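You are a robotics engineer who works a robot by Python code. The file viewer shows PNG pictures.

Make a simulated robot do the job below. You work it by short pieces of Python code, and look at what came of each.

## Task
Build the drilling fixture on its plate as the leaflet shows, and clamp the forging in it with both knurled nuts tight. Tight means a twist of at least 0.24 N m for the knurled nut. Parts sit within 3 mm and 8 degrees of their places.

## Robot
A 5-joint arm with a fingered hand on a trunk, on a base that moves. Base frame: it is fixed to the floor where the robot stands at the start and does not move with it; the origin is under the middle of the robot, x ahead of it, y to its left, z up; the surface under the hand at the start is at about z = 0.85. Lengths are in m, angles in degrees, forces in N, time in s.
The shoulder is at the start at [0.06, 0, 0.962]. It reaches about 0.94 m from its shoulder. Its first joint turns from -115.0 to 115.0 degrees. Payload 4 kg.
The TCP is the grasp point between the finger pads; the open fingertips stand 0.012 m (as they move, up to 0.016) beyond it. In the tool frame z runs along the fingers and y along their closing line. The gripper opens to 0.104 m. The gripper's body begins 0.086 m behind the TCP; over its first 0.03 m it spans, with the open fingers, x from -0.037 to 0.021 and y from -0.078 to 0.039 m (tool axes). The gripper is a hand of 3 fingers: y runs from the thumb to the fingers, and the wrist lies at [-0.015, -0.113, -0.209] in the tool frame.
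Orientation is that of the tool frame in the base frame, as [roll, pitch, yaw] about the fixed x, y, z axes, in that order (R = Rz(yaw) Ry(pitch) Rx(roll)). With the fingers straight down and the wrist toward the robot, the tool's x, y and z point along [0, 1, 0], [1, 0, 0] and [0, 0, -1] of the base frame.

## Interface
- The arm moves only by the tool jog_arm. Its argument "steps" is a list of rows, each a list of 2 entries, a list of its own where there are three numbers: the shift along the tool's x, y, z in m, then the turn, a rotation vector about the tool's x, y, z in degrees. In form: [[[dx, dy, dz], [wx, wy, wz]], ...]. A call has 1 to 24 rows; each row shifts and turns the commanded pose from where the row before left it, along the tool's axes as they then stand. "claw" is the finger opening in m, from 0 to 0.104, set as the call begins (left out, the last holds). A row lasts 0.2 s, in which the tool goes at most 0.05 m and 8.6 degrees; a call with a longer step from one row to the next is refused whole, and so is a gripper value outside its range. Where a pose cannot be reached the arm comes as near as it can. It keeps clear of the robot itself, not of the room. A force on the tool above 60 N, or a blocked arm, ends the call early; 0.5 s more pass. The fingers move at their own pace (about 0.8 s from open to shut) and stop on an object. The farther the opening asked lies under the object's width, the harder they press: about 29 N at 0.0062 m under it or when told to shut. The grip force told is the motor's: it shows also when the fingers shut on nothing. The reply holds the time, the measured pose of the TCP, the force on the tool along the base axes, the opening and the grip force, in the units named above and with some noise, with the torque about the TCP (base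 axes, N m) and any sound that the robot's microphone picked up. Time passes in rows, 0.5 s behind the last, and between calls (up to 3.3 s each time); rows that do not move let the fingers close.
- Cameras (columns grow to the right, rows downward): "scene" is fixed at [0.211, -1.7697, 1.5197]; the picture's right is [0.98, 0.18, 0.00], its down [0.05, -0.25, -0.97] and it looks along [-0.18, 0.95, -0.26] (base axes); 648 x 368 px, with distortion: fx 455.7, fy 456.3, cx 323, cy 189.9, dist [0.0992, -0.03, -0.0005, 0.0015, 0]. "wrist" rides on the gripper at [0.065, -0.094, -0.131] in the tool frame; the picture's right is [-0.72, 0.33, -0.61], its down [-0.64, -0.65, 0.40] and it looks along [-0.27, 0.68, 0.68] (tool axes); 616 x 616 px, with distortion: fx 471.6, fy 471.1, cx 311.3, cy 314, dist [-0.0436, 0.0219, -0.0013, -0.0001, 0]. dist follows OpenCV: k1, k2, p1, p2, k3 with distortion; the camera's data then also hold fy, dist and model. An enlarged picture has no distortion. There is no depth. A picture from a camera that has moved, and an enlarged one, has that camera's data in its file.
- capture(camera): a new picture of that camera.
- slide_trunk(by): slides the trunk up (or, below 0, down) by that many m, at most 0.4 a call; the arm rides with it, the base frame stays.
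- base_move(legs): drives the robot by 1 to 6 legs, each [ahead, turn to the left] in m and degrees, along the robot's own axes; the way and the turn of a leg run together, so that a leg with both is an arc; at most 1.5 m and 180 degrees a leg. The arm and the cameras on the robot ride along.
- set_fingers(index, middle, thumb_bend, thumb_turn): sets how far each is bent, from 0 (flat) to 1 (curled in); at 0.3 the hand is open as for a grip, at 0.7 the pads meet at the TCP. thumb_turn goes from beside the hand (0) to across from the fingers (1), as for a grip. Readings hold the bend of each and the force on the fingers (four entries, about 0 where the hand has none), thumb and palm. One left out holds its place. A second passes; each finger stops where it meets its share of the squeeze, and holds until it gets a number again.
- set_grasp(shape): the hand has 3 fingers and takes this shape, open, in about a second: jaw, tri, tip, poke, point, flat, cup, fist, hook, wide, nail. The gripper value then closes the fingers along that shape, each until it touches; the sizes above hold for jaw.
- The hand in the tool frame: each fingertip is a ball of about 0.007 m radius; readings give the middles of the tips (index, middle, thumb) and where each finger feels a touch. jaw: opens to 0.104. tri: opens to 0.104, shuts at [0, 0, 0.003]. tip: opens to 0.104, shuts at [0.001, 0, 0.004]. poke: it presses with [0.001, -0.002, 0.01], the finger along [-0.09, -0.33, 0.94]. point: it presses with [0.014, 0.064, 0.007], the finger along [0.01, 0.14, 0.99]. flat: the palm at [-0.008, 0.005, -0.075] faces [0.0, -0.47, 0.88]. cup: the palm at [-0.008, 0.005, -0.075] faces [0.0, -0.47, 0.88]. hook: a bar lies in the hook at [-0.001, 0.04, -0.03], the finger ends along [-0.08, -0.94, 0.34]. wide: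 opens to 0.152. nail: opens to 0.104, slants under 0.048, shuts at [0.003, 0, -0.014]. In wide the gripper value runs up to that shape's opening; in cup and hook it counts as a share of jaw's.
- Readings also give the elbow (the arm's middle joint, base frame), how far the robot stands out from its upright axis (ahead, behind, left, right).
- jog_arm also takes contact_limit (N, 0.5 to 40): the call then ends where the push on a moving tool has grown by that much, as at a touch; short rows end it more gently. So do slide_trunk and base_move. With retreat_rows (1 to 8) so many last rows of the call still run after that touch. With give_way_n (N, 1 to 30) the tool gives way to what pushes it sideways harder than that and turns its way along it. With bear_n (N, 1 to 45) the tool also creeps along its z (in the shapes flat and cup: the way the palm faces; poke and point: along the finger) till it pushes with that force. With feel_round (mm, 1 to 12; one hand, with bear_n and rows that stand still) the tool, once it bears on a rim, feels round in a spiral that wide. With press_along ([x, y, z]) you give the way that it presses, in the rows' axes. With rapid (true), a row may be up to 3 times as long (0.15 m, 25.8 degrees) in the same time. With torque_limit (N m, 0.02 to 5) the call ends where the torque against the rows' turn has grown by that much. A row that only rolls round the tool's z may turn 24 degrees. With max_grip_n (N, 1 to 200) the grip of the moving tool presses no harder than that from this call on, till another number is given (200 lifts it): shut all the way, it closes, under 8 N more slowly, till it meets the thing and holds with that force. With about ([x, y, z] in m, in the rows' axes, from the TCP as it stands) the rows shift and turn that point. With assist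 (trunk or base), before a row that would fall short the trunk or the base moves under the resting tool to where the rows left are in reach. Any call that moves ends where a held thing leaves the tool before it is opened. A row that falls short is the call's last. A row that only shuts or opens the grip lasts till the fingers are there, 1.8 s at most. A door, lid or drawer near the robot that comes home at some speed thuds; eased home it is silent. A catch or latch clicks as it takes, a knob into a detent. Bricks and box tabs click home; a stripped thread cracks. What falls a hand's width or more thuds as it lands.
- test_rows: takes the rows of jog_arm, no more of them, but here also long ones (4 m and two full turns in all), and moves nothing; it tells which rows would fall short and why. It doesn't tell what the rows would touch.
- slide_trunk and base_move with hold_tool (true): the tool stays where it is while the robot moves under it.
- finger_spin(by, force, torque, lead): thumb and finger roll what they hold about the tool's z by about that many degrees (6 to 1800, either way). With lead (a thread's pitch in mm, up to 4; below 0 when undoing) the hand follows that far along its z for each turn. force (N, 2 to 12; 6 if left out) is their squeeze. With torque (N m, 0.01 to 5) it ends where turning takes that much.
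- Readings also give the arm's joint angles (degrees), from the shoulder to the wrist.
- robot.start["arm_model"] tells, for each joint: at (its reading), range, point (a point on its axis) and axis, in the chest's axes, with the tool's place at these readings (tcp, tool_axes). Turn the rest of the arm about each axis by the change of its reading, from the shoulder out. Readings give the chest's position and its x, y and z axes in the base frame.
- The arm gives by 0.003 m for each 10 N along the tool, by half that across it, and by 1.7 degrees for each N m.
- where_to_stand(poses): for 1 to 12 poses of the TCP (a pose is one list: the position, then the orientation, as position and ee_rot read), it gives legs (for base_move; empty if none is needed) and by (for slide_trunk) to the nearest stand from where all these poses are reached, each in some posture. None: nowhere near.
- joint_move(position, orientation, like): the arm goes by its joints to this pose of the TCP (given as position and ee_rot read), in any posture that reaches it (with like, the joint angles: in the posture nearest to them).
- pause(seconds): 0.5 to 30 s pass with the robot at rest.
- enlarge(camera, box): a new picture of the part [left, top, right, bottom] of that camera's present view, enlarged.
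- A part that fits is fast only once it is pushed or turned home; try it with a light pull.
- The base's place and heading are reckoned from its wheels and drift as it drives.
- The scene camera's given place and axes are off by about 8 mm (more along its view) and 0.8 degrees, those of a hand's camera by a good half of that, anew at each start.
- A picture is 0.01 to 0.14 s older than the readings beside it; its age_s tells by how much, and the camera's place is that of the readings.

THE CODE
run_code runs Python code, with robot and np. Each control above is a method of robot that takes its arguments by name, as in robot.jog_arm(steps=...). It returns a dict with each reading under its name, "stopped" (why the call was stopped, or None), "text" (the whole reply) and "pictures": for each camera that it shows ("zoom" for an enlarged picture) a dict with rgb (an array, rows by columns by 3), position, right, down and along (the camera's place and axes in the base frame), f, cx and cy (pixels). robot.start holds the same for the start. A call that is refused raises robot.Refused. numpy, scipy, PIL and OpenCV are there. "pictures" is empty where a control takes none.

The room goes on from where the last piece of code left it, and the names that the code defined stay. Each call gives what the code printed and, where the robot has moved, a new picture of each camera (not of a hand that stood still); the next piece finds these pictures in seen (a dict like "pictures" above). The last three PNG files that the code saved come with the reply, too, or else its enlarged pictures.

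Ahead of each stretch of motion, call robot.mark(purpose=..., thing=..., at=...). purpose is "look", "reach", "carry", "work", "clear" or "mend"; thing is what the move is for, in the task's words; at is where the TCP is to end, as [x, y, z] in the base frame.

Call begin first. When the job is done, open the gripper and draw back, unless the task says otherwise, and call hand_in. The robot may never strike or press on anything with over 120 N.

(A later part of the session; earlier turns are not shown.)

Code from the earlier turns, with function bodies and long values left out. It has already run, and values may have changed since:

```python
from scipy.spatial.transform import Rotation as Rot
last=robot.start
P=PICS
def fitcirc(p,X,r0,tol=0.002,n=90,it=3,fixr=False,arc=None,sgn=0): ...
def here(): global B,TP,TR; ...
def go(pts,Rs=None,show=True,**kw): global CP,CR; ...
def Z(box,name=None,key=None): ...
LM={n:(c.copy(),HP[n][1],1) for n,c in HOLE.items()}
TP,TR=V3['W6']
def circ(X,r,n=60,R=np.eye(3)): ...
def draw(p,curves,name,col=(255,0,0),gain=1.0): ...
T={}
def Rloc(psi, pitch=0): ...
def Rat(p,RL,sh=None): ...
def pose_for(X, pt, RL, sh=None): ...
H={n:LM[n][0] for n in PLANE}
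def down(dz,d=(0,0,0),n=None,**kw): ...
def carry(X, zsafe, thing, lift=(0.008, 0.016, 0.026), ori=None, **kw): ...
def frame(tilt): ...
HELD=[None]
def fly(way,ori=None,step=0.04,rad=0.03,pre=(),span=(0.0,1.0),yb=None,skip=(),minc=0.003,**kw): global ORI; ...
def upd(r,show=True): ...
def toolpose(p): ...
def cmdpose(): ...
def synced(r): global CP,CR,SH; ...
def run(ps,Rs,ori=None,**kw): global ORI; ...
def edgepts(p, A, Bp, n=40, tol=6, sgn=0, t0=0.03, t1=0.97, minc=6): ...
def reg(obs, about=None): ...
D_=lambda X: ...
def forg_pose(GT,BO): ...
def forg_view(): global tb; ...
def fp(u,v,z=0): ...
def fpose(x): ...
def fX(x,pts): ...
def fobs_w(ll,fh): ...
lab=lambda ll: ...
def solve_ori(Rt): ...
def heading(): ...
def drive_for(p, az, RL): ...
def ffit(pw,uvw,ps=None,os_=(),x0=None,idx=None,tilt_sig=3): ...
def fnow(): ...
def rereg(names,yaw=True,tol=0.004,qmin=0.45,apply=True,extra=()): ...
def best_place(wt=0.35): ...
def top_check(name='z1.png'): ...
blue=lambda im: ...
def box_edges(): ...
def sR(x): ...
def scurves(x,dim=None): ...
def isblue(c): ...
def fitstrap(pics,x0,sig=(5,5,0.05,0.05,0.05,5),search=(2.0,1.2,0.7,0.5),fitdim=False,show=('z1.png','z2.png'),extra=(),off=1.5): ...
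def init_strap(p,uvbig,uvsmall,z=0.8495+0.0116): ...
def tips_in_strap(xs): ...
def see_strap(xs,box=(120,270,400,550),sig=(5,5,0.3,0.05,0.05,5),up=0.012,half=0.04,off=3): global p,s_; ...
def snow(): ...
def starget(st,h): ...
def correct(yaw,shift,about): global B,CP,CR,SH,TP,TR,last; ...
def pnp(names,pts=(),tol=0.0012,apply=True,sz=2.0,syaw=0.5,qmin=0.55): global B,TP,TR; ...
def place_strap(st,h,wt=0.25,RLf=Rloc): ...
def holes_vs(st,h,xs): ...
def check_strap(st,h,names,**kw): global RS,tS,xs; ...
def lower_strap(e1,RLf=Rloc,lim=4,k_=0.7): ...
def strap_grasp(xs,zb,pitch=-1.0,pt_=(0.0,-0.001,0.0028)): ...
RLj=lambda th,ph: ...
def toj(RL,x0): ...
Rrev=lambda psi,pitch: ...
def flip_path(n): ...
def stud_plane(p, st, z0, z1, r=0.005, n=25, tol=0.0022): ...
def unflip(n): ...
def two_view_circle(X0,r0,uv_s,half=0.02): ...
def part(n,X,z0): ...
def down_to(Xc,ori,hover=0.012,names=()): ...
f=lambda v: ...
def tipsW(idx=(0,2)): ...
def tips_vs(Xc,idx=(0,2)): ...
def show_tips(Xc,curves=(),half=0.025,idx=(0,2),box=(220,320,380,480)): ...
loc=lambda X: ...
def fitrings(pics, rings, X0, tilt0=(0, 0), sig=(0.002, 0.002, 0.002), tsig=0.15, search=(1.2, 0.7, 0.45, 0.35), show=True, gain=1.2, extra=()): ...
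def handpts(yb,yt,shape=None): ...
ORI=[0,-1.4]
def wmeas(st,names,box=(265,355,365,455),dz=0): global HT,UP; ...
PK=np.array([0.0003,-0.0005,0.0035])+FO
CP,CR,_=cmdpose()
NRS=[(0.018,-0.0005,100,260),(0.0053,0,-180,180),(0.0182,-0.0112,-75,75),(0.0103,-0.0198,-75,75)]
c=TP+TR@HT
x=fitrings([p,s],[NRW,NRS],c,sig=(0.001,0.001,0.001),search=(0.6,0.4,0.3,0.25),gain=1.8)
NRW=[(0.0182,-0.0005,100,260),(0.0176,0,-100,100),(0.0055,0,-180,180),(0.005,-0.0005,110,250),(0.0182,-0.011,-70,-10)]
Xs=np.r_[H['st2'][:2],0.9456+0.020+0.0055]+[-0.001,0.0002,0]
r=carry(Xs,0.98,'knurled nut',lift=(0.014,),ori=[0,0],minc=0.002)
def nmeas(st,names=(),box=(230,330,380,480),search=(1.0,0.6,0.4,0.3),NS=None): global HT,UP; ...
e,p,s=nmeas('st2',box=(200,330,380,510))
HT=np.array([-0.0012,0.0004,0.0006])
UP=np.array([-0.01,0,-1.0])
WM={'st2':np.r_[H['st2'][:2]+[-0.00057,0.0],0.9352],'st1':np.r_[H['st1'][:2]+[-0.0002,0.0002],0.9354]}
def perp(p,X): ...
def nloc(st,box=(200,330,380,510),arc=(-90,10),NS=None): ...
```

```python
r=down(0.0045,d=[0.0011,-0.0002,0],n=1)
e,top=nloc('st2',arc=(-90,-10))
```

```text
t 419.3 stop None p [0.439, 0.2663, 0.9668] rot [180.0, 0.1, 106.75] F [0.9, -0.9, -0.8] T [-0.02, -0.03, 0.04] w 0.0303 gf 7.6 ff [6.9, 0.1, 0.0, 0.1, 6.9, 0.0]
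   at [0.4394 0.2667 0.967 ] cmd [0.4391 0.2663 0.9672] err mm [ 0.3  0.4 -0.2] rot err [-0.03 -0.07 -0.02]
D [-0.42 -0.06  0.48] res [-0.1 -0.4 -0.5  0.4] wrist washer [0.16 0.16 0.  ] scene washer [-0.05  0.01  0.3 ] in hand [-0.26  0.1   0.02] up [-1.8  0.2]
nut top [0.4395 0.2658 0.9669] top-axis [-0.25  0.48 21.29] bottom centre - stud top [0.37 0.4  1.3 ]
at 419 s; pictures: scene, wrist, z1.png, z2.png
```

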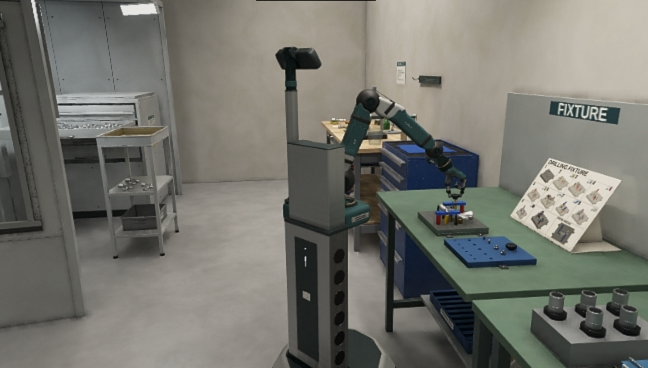

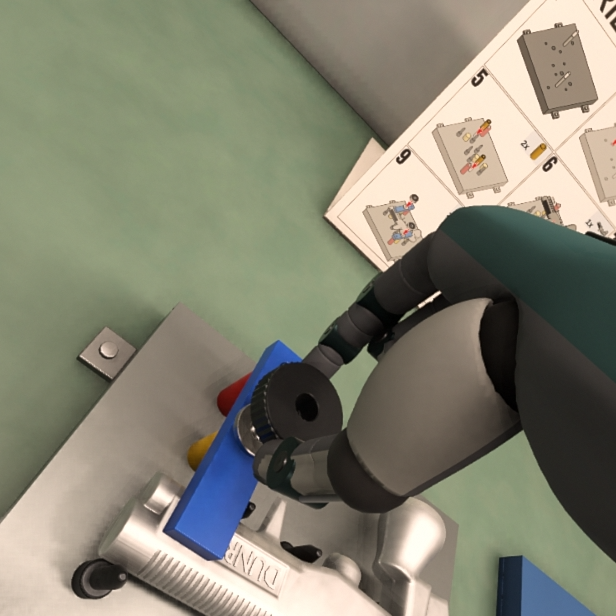

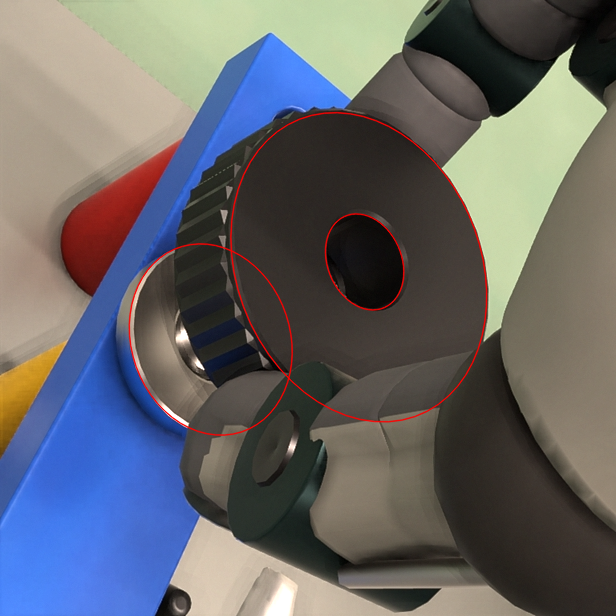

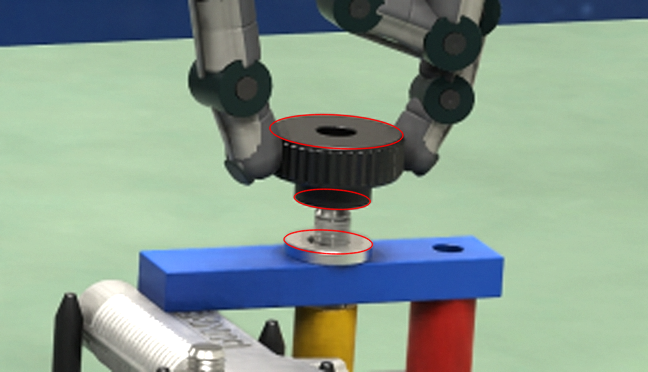

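```python
d=np.array([0,-0.0003,0]);pts=[CP+d+[0,0,-z] for z in (0.002,0.004,0.006,0.008,0.010)]
r=go(pts,[Rat(q,Rloc(*ORI)) for q in pts],contact_limit=3)
print(r['text'])
e,top=nloc('st2',arc=(-90,-10),NS=NRS[:3])
```

```text
t 420.8 stop stopped in row 5: the force on the tool changed by as much as was asked; the commanded pose now lies on the row's line, as far along as the tool got p [0.4395, 0.2662, 0.9621] rot [180.0, 0.1, 106.75] F [0.9, -0.8, -2.1] T [0.01, -0.01, 0.02] w 0.0302 gf 8.4 ff [7.4, 0.0, 0.1, 0.0, 7.0, 0.0]
   at [0.4393 0.2667 0.9616] cmd [0.439  0.2661 0.9612] err mm [0.3 0.6 0.4] rot err [-0.05 -0.06 -0.08]
clock: 420.8
position: [0.4495, 0.2556, 0.9609]
ee_rot: [-180.0, 0.1, 105.7]
ft_force: [0.9, -0.8, -2.1]
torque: [0.01, -0.01, 0.02]
grip_width: 0.0302
finger_force: 8.4
shape: tip
bend: [0.58, 1.0, 0.58, 1.0]
finger forces: [7.4, 0.0, 0.1, 0.0, 7.0, 0.0]
fingertips: [[0.0, 0.0224, 0.0037], [-0.0078, -0.0019, -0.0588], [-0.0008, -0.024, 0.0025]]
touch: [[-0.0001, 0.017, 0.0043], -, [-0.0009, -0.0179, 0.0024]]
joint angles: [38.2, 13.0, 0.0, 119.9, 0.0, 10.0, -0.1]
elbow: [0.0672, 0.1336, 1.3839]
joints allow a turn about the tool's z of: [0.0, 0.0]
trunk travel left (down, up): [-0.575, 0.415]
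robot x, y, heading: [-0.0748, 0.0563, 53.5]
stands out: [0.515, 0.286, 0.326, 0.348]
chest position: [-0.0749, 0.056, 1.061]
chest axes: [[0.5903, 0.8072, -0.0001], [-0.8072, 0.5903, 0.0002], [0.0002, 0.0, 1.0]]
stopped in row 5: the force on the tool changed by as much as was asked; the commanded pose now lies on the row's line, as far along as the tool got
D [-0.26 -0.36 -0.13] res [-0.1 -0.2 -0.3  0.2] wrist washer [0.39 0.33 0.  ] scene washer [-0.    0.    0.44] in hand [0.09 0.09 0.01] up [-1.4  0.3]
nut top [0.4399 0.2654 0.9609] top-axis [ 0.12  0.08 15.29] bottom centre - stud top [ 0.63 -0.04 -4.71]
at 421 s; pictures: scene, wrist, z1.png, z2.png
```

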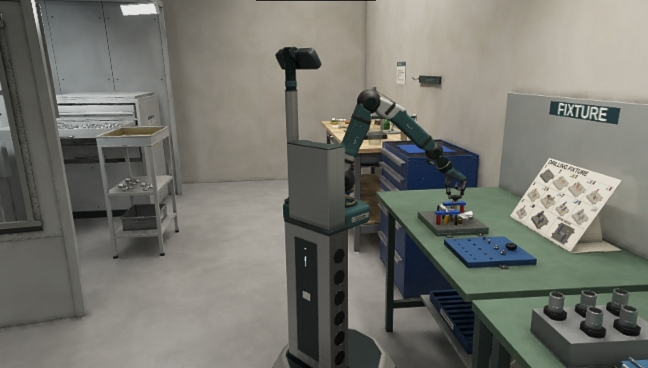

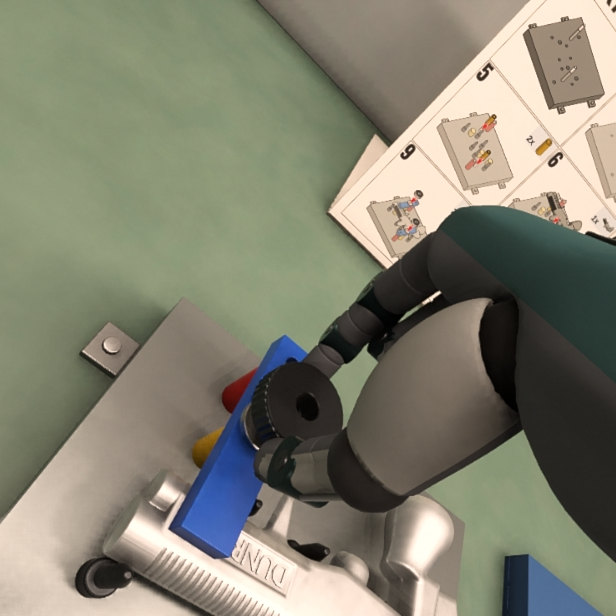

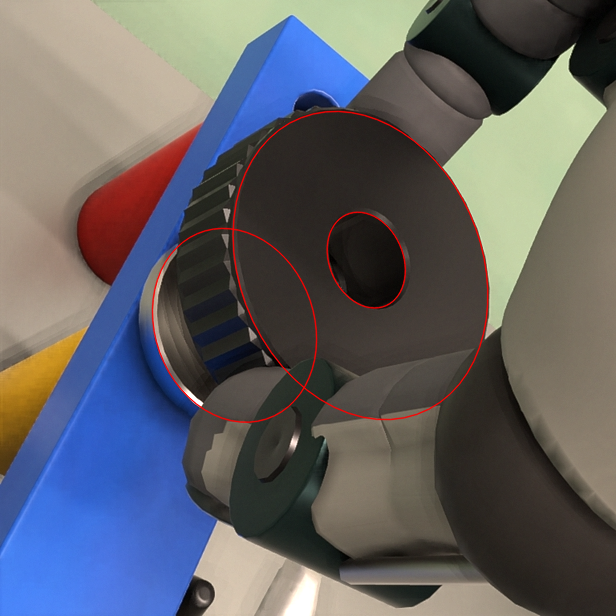

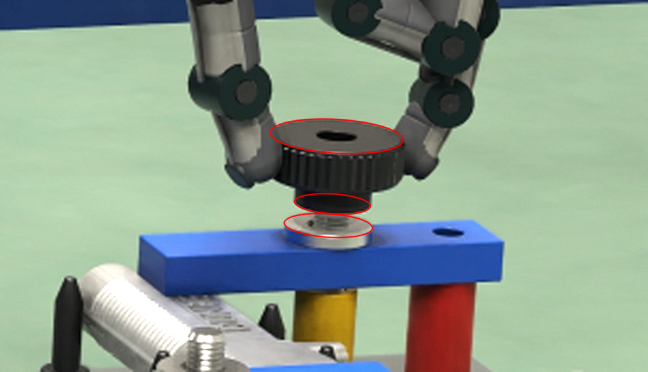

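```python
robot.mark(purpose='work',thing='knurled nut',at=[float(CP[0]),float(CP[1]),float(CP[2]-0.0056)])
HELD[0]=None
def spin(**kw):
    global CP,CR
    r0=robot.finger_spin(**kw);print(r0['text']);r=upd(r0);here();CP,CR,_=cmdpose();return r0
def ngap(st,box=(200,330,380,510)):
    # nut height from the scene camera, against the washer
    W_=WM[st];c=np.r_[H[st][:2],NZ[st]]
    p,s=show_tips(c-[0,0,0.02],[],box=box,half=0.02)
    xs=fitrings([s],[[(0.012,-0.0036,-80,80)]],W_+[0,0,0.0004],sig=(0.001,0.0001,0.001),tsig=0.002,search=(0.7,0.5,0.4),show=False)[:3]
    best=None
    xn=fitrings([s],[NRS[:3]],c,sig=(0.002,0.0001,0.003),tsig=0.02,search=(2.0,1.2,0.7,0.4),show=False)
    draw(s,[circ(xs-[0,0,0.0036],0.012),circ(xn[:3],0.018,R=frame(xn[3:]))],'z2.png',gain=1.4)
    NZ[st]=xn[2];print('scene: nut top',np.round(xn[2],4),'washer top',np.round(xs[2],4),'gap mm',round((xn[2]-0.02-xs[2])*1000,2),'dx',round((xn[0]-c[0])*1000,2),'TP z',round(TP[2],4));return p,s
NZ={'st2':0.9612}
ngap('st2')
r0=spin(by=180,force=6,torque=0.3,lead=1.5)
p,s=ngap('st2')
```

```text
scene: nut top 0.9614 washer top 0.9354 gap mm 6.03 dx 0.16 TP z 0.9616
clock: 433.5
position: [0.4495, 0.2556, 0.961]
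ee_rot: [179.9, 0.1, 105.7]
ft_force: [-0.3, 0.2, -0.4]
torque: [-0.01, 0.0, -0.01]
grip_width: 0.0333
finger_force: 0.0
shape: tip
bend: [0.56, 0.96, 0.6, 1.0]
finger forces: [0.1, 0.0, 0.0, 0.0, 0.0, 0.2]
fingertips: [[0.0077, 0.0249, 0.0047], [-0.0091, -0.0039, -0.0516], [-0.0091, -0.0263, 0.0045]]
joint angles: [38.2, 13.1, 0.0, 119.9, 0.0, 9.9, -0.1]
elbow: [0.0672, 0.1336, 1.3839]
trunk travel left (down, up): [-0.575, 0.415]
robot x, y, heading: [-0.0748, 0.0563, 53.5]
stands out: [0.521, 0.286, 0.326, 0.348]
chest position: [-0.0751, 0.056, 1.061]
chest axes: [[0.5902, 0.8073, 0.0], [-0.8073, 0.5902, 0.0], [0.0, 0.0, 1.0]]
fingers rolled: 180.0
strokes: 6
t 433.5 stop None p [0.4395, 0.2662, 0.9622] rot [179.9, 0.1, 106.75] F [-0.3, 0.2, -0.4] T [-0.01, 0.0, -0.01] w 0.0333 gf 0.0 ff [0.1, 0.0, 0.0, 0.0, 0.0, 0.2]
scene: nut top 0.9603 washer top 0.9354 gap mm 4.95 dx 0.19 TP z 0.9614
at 434 s; pictures: scene, wrist, z1.png, z2.png
```

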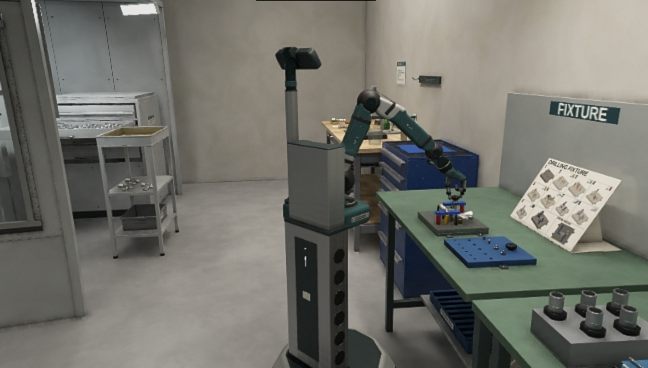

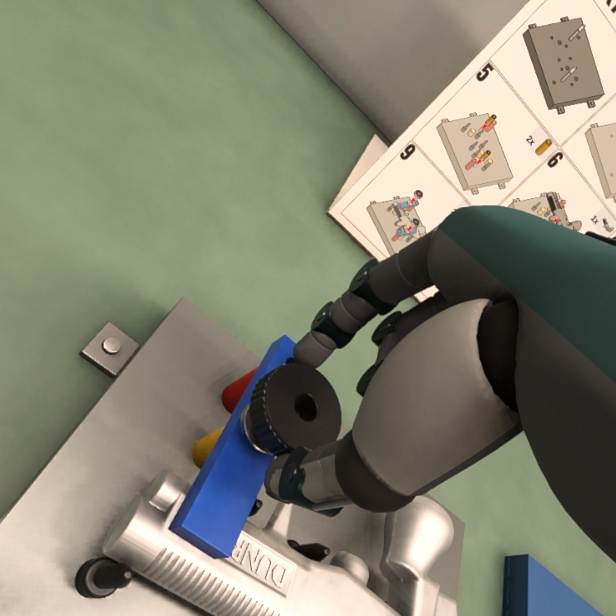

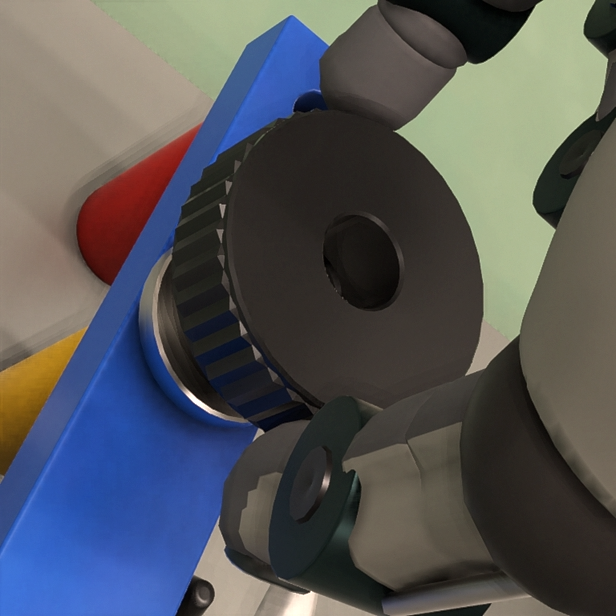

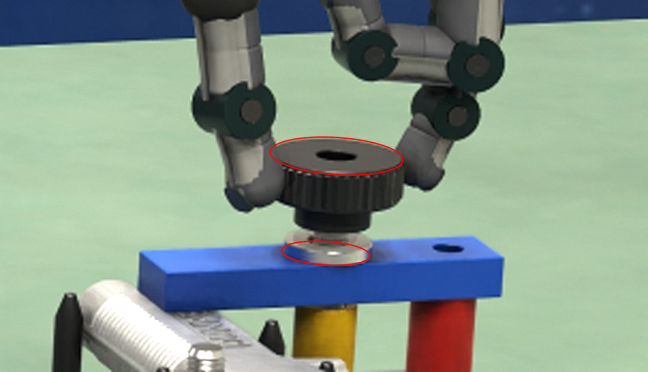

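```python
print(CP)
r0=spin(by=900,force=6,torque=0.12,lead=2.0)
NZ['st2']=0.9565
p,s=ngap('st2');print(CP)
```

```text
[0.4393 0.2661 0.9608]
clock: 487.1
position: [0.4491, 0.2554, 0.9554]
ee_rot: [179.9, 0.1, 105.7]
ft_force: [0.3, -0.3, 0.5]
mean force: [-0.74, -0.32, 0.04]
torque: [-0.03, -0.02, 0.02]
grip_width: 0.0335
finger_force: 0.1
shape: tip
bend: [0.55, 0.95, 0.6, 1.0]
finger forces: [0.1, 0.0, 0.1, 0.0, 0.0, 0.0]
fingertips: [[0.007, 0.026, 0.0047], [-0.0083, -0.0032, -0.0512], [-0.0091, -0.0263, 0.0045]]
joint angles: [38.3, 13.6, 0.0, 120.2, 0.0, 9.1, -0.1]
elbow: [0.0743, 0.1373, 1.3816]
trunk travel left (down, up): [-0.575, 0.415]
robot x, y, heading: [-0.0748, 0.0563, 53.5]
stands out: [0.522, 0.286, 0.326, 0.348]
chest position: [-0.0751, 0.056, 1.061]
chest axes: [[0.5902, 0.8073, 0.0], [-0.8073, 0.5902, 0.0], [0.0, 0.0, 1.0]]
fingers rolled: 899.0
strokes: 26
t 487.1 stop None p [0.4391, 0.266, 0.9566] rot [179.9, 0.1, 106.75] F [0.3, -0.3, 0.5] T [-0.03, -0.02, 0.02] w 0.0335 gf 0.1 ff [0.1, 0.0, 0.1, 0.0, 0.0, 0.0]
scene: nut top 0.9552 washer top 0.9353 gap mm -0.02 dx 0.13 TP z 0.9561
[0.4393 0.2661 0.9561]
at 487 s; pictures: scene, wrist, z1.png, z2.png
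```

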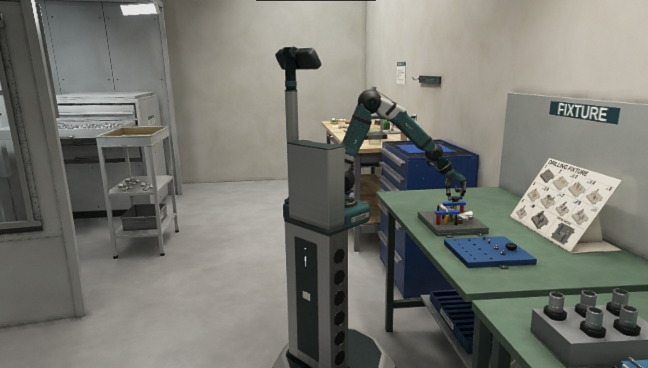

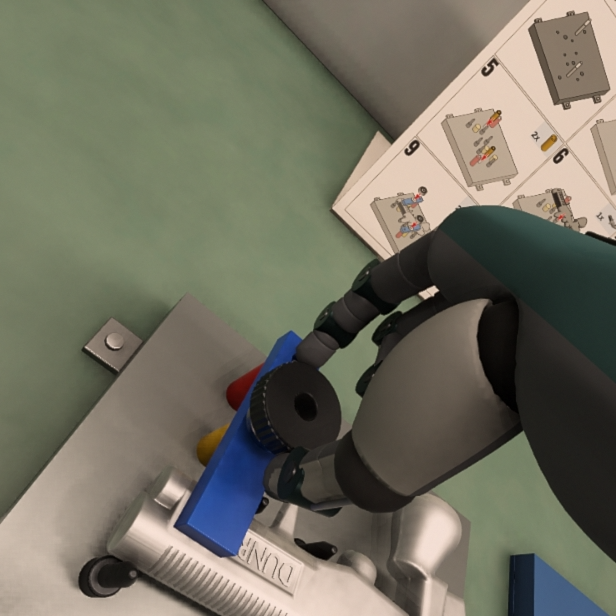

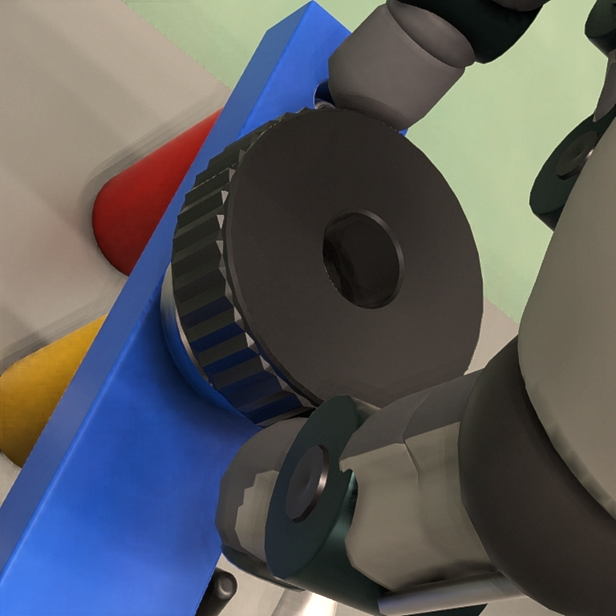

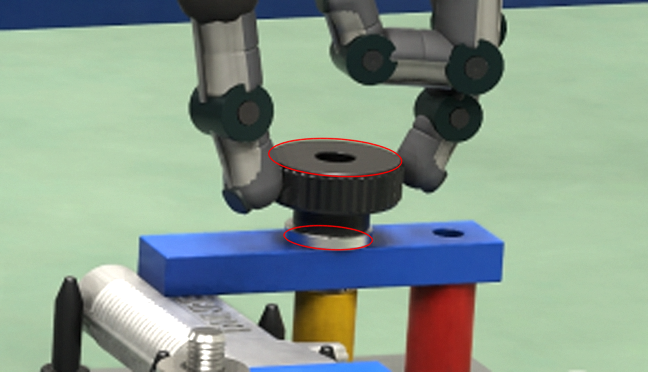

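```python
P['nutA0']=Z([230,330,380,480])
r0=spin(by=360,force=12,torque=0.32,lead=1.5)
p,s=ngap('st2');print(CP,np.degrees(Rot.from_matrix(Rat(CP,Rloc(0,0)).T@CR).as_rotvec()))
```

```text
clock: 500.5
position: [0.4499, 0.2551, 0.9549]
ee_rot: [179.9, 0.1, 105.7]
ft_force: [0.6, -1.1, 0.0]
mean force: [0.34, -0.29, 0.02]
torque: [-0.02, -0.01, -0.01]
grip_width: 0.0318
finger_force: 9.1
shape: tip
bend: [0.59, 1.0, 0.57, 1.0]
finger forces: [7.4, 0.1, 0.0, 0.2, 7.3, 0.0]
fingertips: [[0.0015, 0.0207, 0.0044], [-0.0079, -0.0031, -0.0593], [0.0004, -0.0243, 0.0035]]
touch: [[0.0003, 0.0162, 0.0045], -, [0.0016, -0.0178, 0.0036]]
joint angles: [38.2, 13.8, 0.0, 120.2, 0.0, 9.0, -0.1]
elbow: [0.0725, 0.1352, 1.382]
trunk travel left (down, up): [-0.575, 0.415]
robot x, y, heading: [-0.0748, 0.0563, 53.5]
stands out: [0.516, 0.286, 0.326, 0.348]
chest position: [-0.0751, 0.056, 1.061]
chest axes: [[0.5903, 0.8072, 0.0], [-0.8072, 0.5903, 0.0], [0.0, 0.0, 1.0]]
fingers rolled: 62.0
strokes: 2
stopped: the wrist has no room to roll
t 500.5 stop the wrist has no room to roll p [0.4399, 0.2657, 0.9561] rot [179.9, 0.1, 106.75] F [0.6, -1.1, 0.0] T [-0.02, -0.01, -0.01] w 0.0318 gf 9.1 ff [7.4, 0.1, 0.0, 0.2, 7.3, 0.0]
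scene: nut top 0.9551 washer top 0.9351 gap mm -0.07 dx 0.14 TP z 0.9548
[0.4391 0.2661 0.9552] [0.     0.     0.0322]
at 501 s; pictures: scene, wrist, z1.png, z2.png
```

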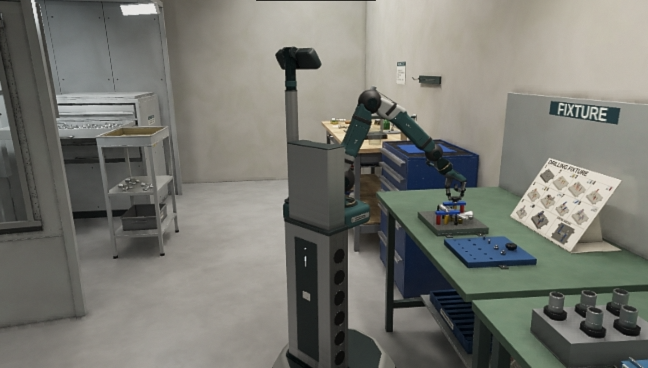

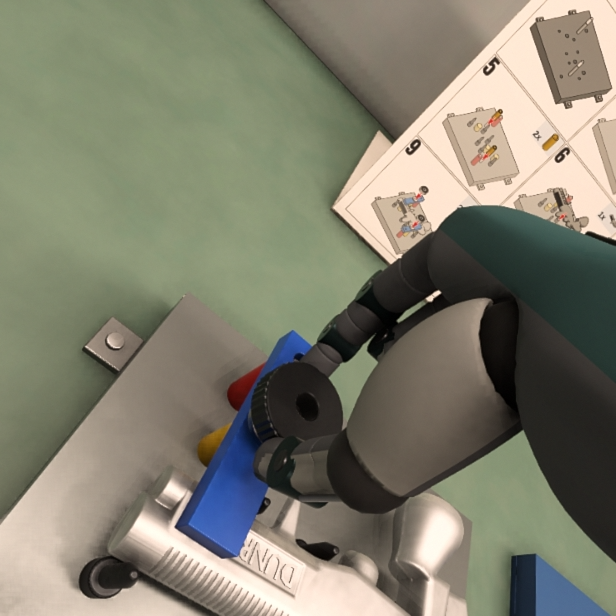

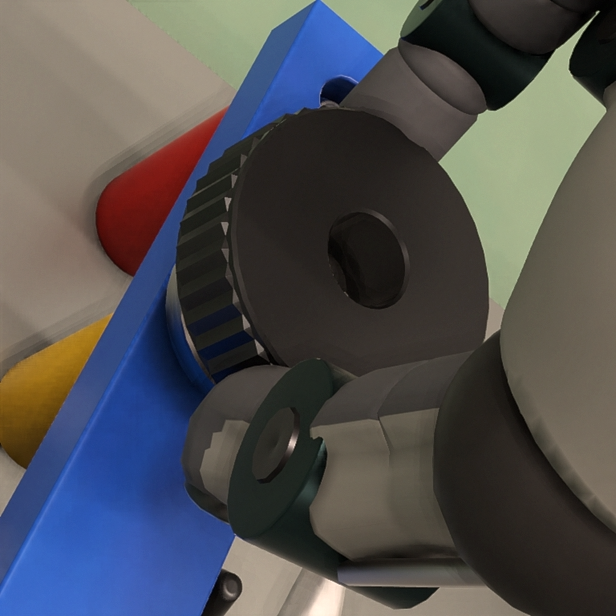

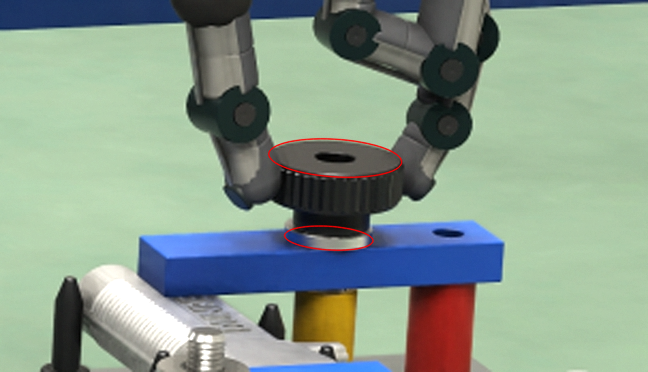

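```python
PV=np.array([-0.0012,0.0004,0.0058]);XP=CP+CR@PV;print(XP)
def swing(psis,still0=0,still1=1,**kw):
    global ORI
    seq=[ORI[0]]*still0+list(psis)+[psis[-1]]*still1
    ps,Rs=zip(*[pose_for(XP,PV,Rloc(a,0)) for a in seq])
    r=run(list(ps),list(Rs),[psis[-1],0],**kw)
    if r['stopped']:
        y=Rat(CP,Rloc(0,0)).T@CR[:,1];ORI=[float(np.degrees(np.arctan2(y[0],y[1]))),0]
    torq();return r
def torq():
    F=np.array(last['ft_force']);Tq=np.array(last['torque']);arm=TP+TR@PV-TP
    print('   psi',round(ORI[0],1),'T',Tq,'about nut axis',round(float((Tq-np.cross(arm,F))[2]),3),'tips',(np.array(last['fingertips'])[[0,2]]*1000).round(1).tolist(),'touch',last.get('touch'),'ff',last['finger forces'])
P['nutA1']=Z([230,330,380,480])
r=swing([-3,-6,-9],still0=2,claw=0.0,max_grip_n=20,torque_limit=0.4)
p,s=ngap('st2',box=(230,330,380,480))
```

```text
[0.4399 0.2651 0.9494]
t 501.8 stop None p [0.438, 0.2679, 0.9549] rot [-180.0, -6.6, 97.45] F [1.2, 2.0, -0.2] T [-0.02, 0.03, 0.26] w 0.0288 gf 20.3 ff [21.7, 0.0, 0.1, 0.0, 20.5, 0.0]
   at [0.4391 0.2683 0.955 ] cmd [0.4394 0.2656 0.9553] err mm [-0.3  2.7 -0.3] rot err [ 0.03 -0.24 -0.51]
   psi -9 T [-0.02  0.03  0.26] about nut axis 0.259 tips [[-0.9, 20.2, 2.8], [-4.2, -23.4, 3.6]] touch [[-0.001, 0.0175, 0.0026], None, [-0.0032, -0.0185, 0.0023]] ff [21.7, 0.0, 0.1, 0.0, 20.5, 0.0]
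scene: nut top 0.9551 washer top 0.9351 gap mm -0.03 dx 0.13 TP z 0.955
at 502 s; pictures: scene, wrist, z1.png, z2.png
```

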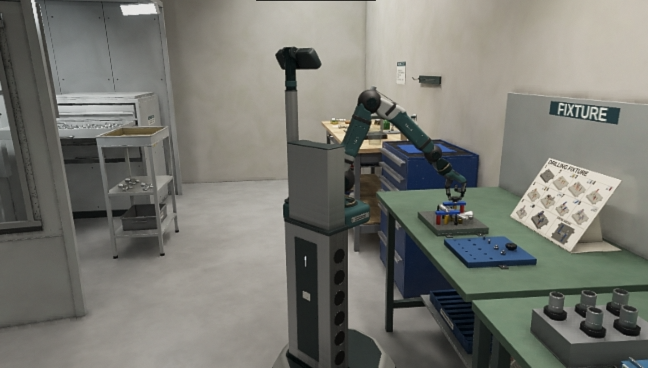

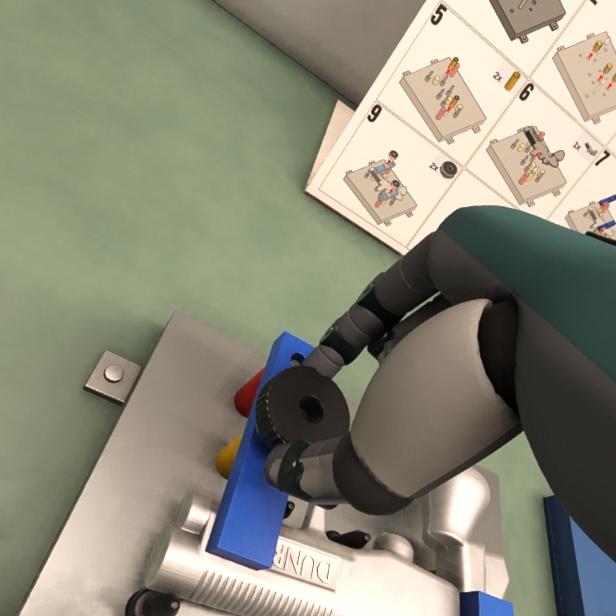

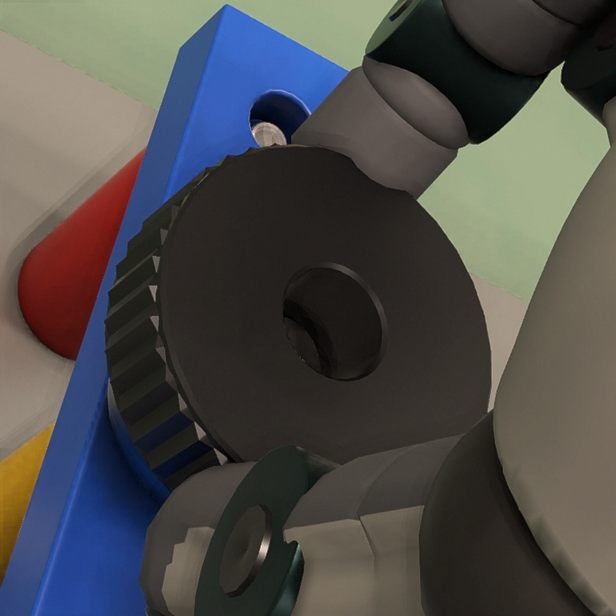

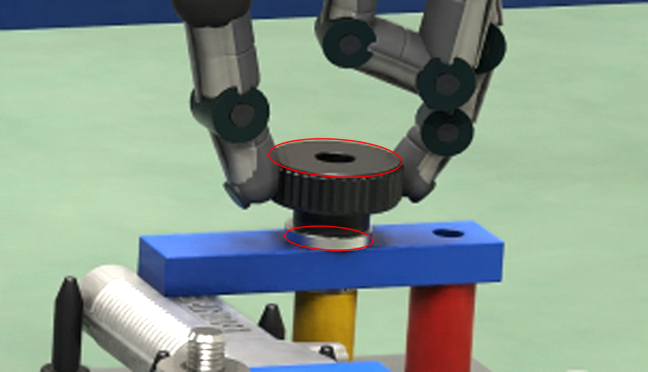

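```python
P['nutA2']=p
r=swing([-11.5,-14],torque_limit=0.15)
p,s=ngap('st2',box=(230,330,380,480))
```

```text
t 502.5 stop None p [0.4377, 0.2682, 0.9552] rot [179.9, -10.5, 92.35] F [2.4, 2.6, 1.4] T [0.04, -0.01, 0.37] w 0.0275 gf 19.8 ff [22.9, 0.0, 0.1, 0.0, 20.9, 0.1]
   at [0.4388 0.2685 0.9553] cmd [0.4395 0.2652 0.9553] err mm [-0.6  3.3 -0. ] rot err [ 0.03 -0.33 -0.75]
   psi -14 T [ 0.04 -0.01  0.37] about nut axis 0.369 tips [[0.4, 20.8, 4.2], [-6.3, -23.1, 1.8]] touch [[-0.001, 0.0168, 0.0042], None, [-0.005, -0.0174, 0.0035]] ff [22.9, 0.0, 0.1, 0.0, 20.9, 0.1]
scene: nut top 0.9551 washer top 0.9351 gap mm -0.05 dx 0.16 TP z 0.9553
at 503 s; pictures: scene, wrist, z1.png, z2.png
```

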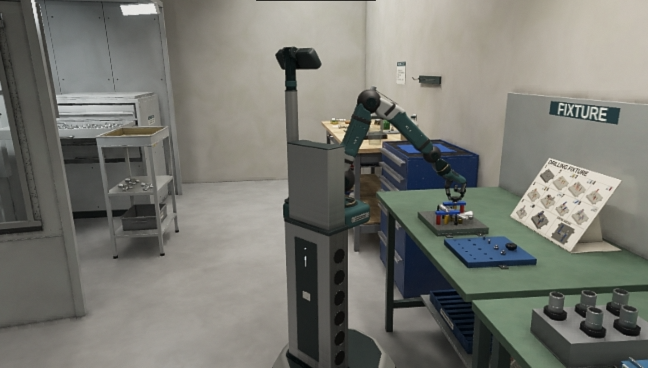

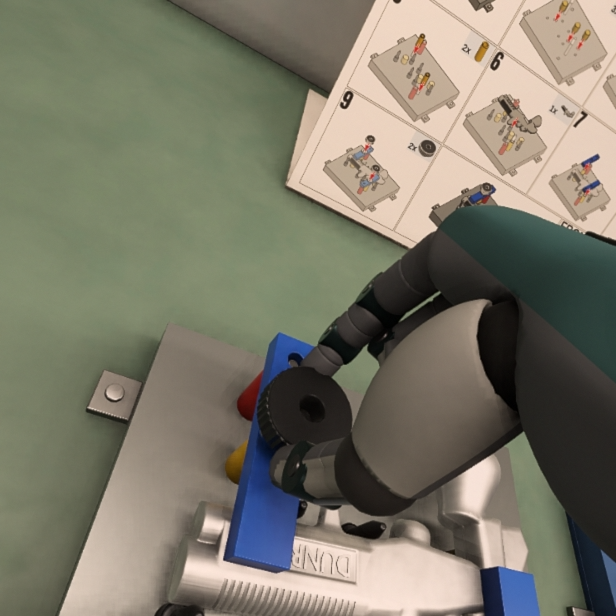

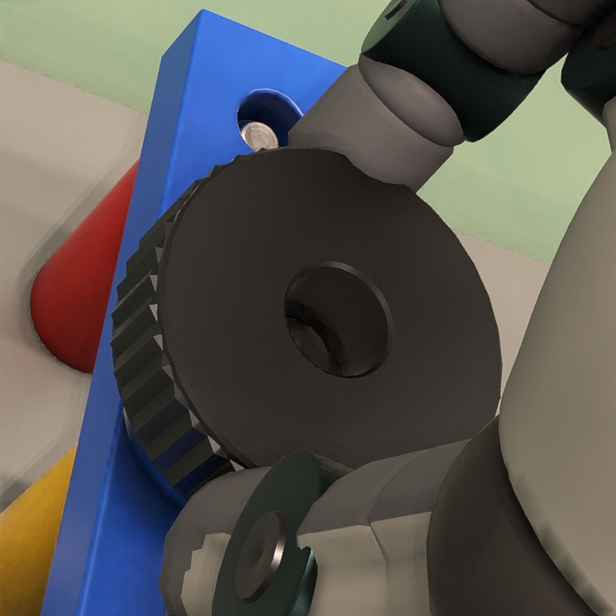

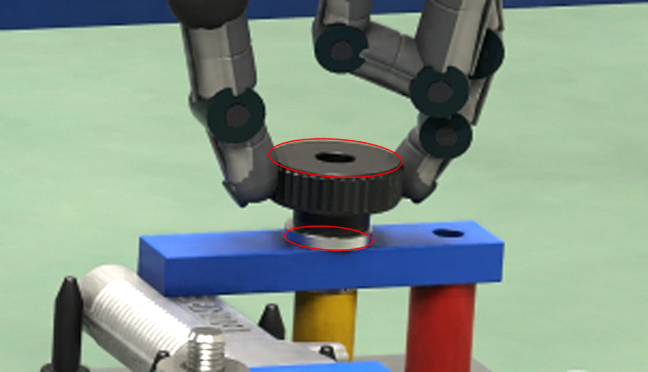

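```python
robot.mark(purpose='clear',thing='knurled nut',at=[float(CP[0]),float(CP[1]),0.982])
zs=[0,0,0.006,0.016,0.027];ts=[0,0,0,0.35,0.7];ori=[-4.2,0]
pts=[CP+[0,0,z] for z in zs]
r=run(pts,[Rat(q,Rloc(ORI[0]*(1-t),0)) for q,t in zip(pts,ts)],ori,claw=0.052,max_grip_n=20)
c=np.r_[H['st2'][:2],0.9551]
p,s=show_tips(c-[0,0,0.03],[circ(c,0.018)],box=(100,300,400,600),half=0.05)
```

```text
t 504.8 stop None p [0.4396, 0.2651, 0.9813] rot [-179.9, -3.1, 102.05] F [-0.7, -0.1, 0.9] T [0.01, -0.02, -0.01] w 0.0521 gf 0.1 ff [0.1, 0.1, 0.1, 0.0, 0.0, 0.1]
   at [0.4398 0.2645 0.9812] cmd [0.4395 0.2652 0.9823] err mm [ 0.4 -0.7 -1.1] rot err [ 0.11 -0.13 -0.01]
at 505 s; pictures: scene, wrist, z2.png, z1.png
```

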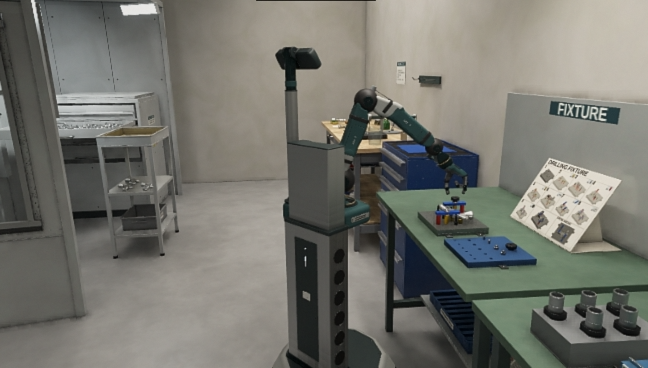

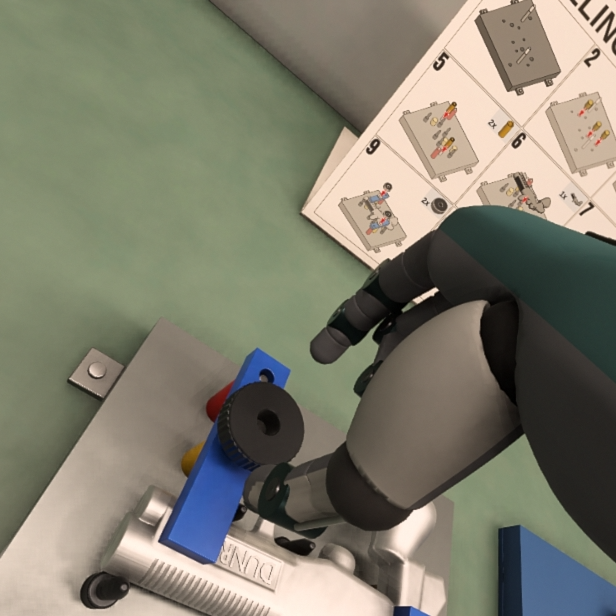

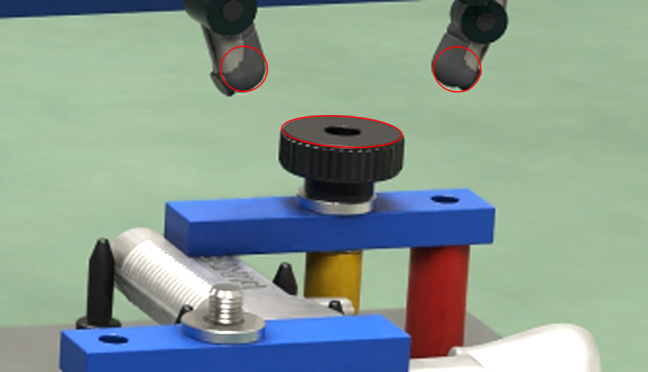

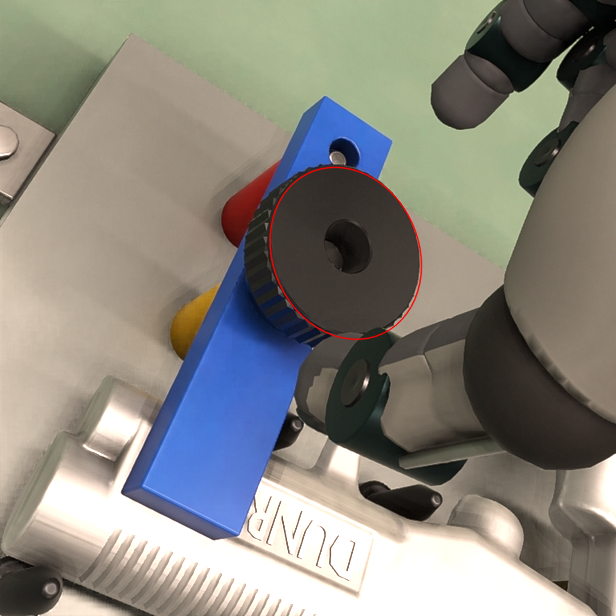

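```python
N2=LM['nut2'][0].copy()
g,Rg=pose_for(N2-[0,0,0.0052],PK,Rloc(0,0));print(g)
robot.mark(purpose='reach',thing='knurled nut',at=g.tolist())
gh=g+[0.0005,-0.0003,0.016]
r=fly([[0.50,0.10,0.972],[gh[0],gh[1],0.935],gh],ori=[0,0],step=0.04,rad=0.03,span=(0,0.4))
LM['ped1']=(np.r_[T['was1'][:2],0.8853],0.003,0)
pnp(['nut2','th1','th2','th3'],sz=0.7,syaw=0.2)
print(last['fingertips']);tips_vs(N2)
p,s=show_tips(N2,[circ(N2,0.0182)],box=(200,320,380,500),half=0.03)
```

```text
[ 0.5979 -0.1151  0.8913]
   clearance {'hand': (np.float64(10.5), 'nut2'), 'held': (1000, '')}
t 507.6 stop None p [0.5974, -0.1163, 0.9088] rot [180.0, -0.1, 69.95] F [-0.6, 0.6, 0.0] T [-0.01, 0.01, -0.01] w 0.0521 gf 0.1 ff [0.0, 0.0, 0.1, 0.0, 0.1, 0.1]
   at [ 0.5974 -0.1152  0.9072] cmd [ 0.5984 -0.1154  0.9073] err mm [-1.   0.3 -0.1] rot err [ 0.01 -0.02  0.04]
pnp [ 0.51  0.31  0.    0.   -0.    0.  ] {'nut2': [-0.0, -0.0]}
[[0.0002, 0.0333, 0.0044], [-0.0087, -0.004, -0.0487], [-0.0007, -0.034, 0.0023]]
tips (along,left,up) [[33.7, 0.1, 9.8], [-33.6, -0.8, 11.9]]
at 508 s; pictures: scene, wrist, z2.png, z1.png
```

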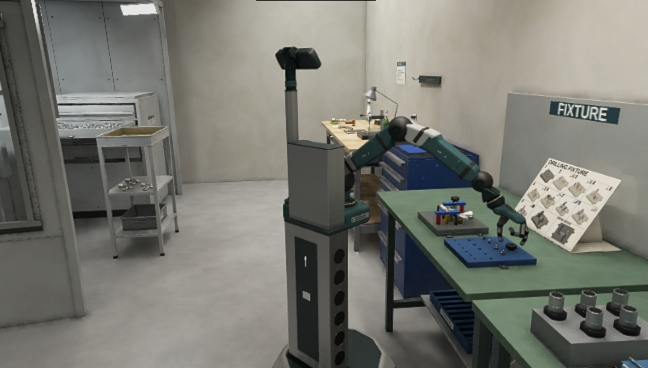

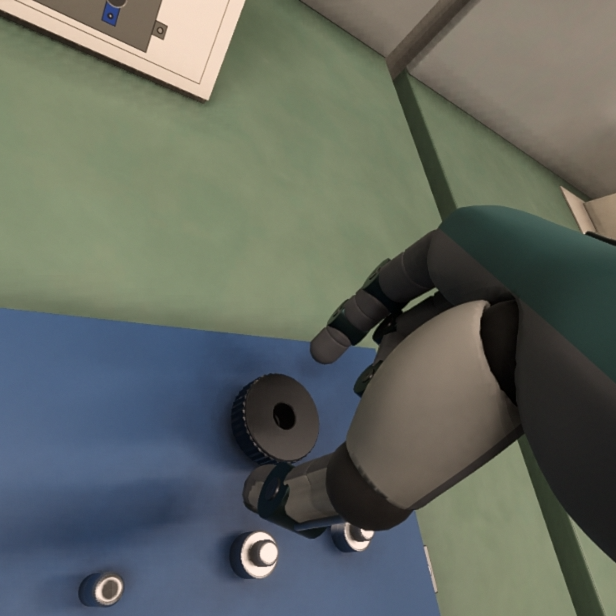

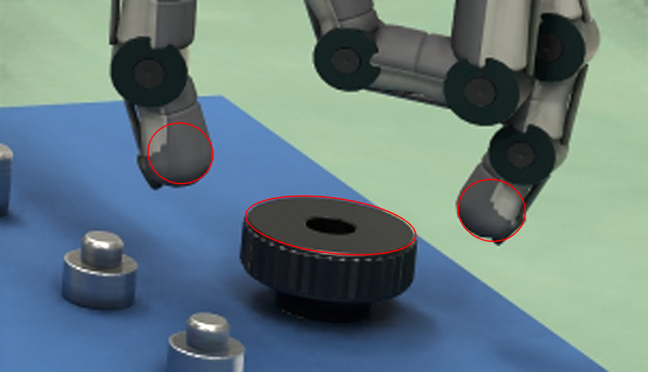

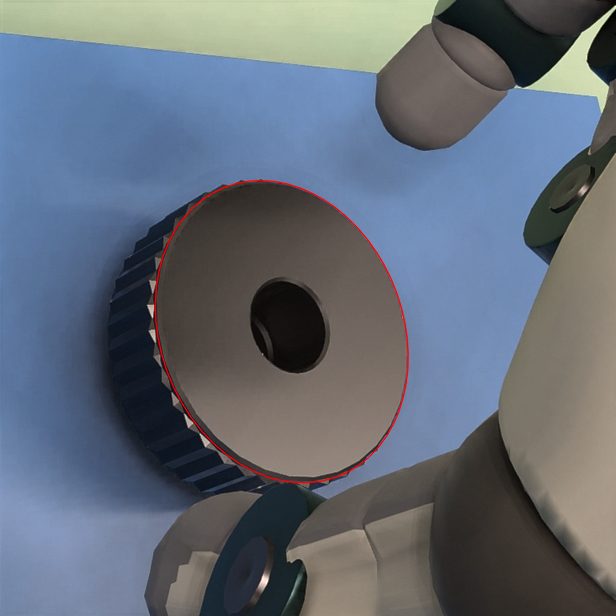

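```python
q,yh,xh=tips_vs(N2)
r=down(TP[2]-0.8916,d=xh*0.0002,n=2)
pnp(['nut2'],sz=0.7,syaw=0.2)
q,yh,xh=tips_vs(N2);m=q.mean(0)
if abs(m[1])<1.2 and abs(m[0])<2 and -7<m[2]<-4:
    r=go([CP]*3,[CR]*3,claw=0.0,max_grip_n=8)
    print(last['fingertips'],last.get('touch'))
p,s=show_tips(N2,[circ(N2,0.0182)],box=(230,330,380,480),half=0.025)
c2,r2,q2=fitcirc(p,N2,0.0055,tol=0.0015);print(c2,r2,q2);tips_vs(c2)
```

```text
tips (along,left,up) [[33.7, 0.1, 9.8], [-33.6, -0.8, 11.9]]
t 508.3 stop None p [0.5975, -0.1141, 0.8921] rot [180.0, -0.1, 69.95] F [0.3, 0.1, -0.1] T [0.04, -0.01, -0.01] w 0.0521 gf 0.0 ff [0.1, 0.0, 0.0, 0.1, 0.0, 0.0]
   at [ 0.5985 -0.1139  0.8918] cmd [ 0.5984 -0.1152  0.8917] err mm [0.1 1.4 0. ] rot err [0.04 0.02 0.05]
pnp [ 0.46 -0.19  0.01 -0.   -0.    0.  ] {'nut2': [0.0, -0.0]}
tips (along,left,up) [[34.5, 1.3, -5.6], [-32.8, 0.4, -3.5]]
t 510.2 stop None p [0.5975, -0.114, 0.8924] rot [179.9, -0.1, 69.95] F [0.4, -0.2, 0.6] T [-0.01, 0.01, -0.01] w 0.0293 gf 8.1 ff [7.2, 0.0, 0.1, 0.0, 7.2, 0.0]
   at [ 0.5986 -0.1138  0.8921] cmd [ 0.5984 -0.1152  0.8917] err mm [0.2 1.4 0.4] rot err [-0.06  0.02  0.05]
[[-0.0001, 0.0212, 0.0037], [-0.0081, -0.0045, -0.0528], [-0.0004, -0.0236, 0.0031]] [[0.0, 0.016, 0.0038], None, [-0.0011, -0.0191, 0.003]]
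[ 0.5976 -0.1159  0.8909] 0.005465547554227565 0.7444444444444445
tips (along,left,up) [[23.0, 1.2, -4.6], [-21.8, 0.9, -4.0]]
at 510 s; pictures: scene, wrist, z2.png, z1.png
```

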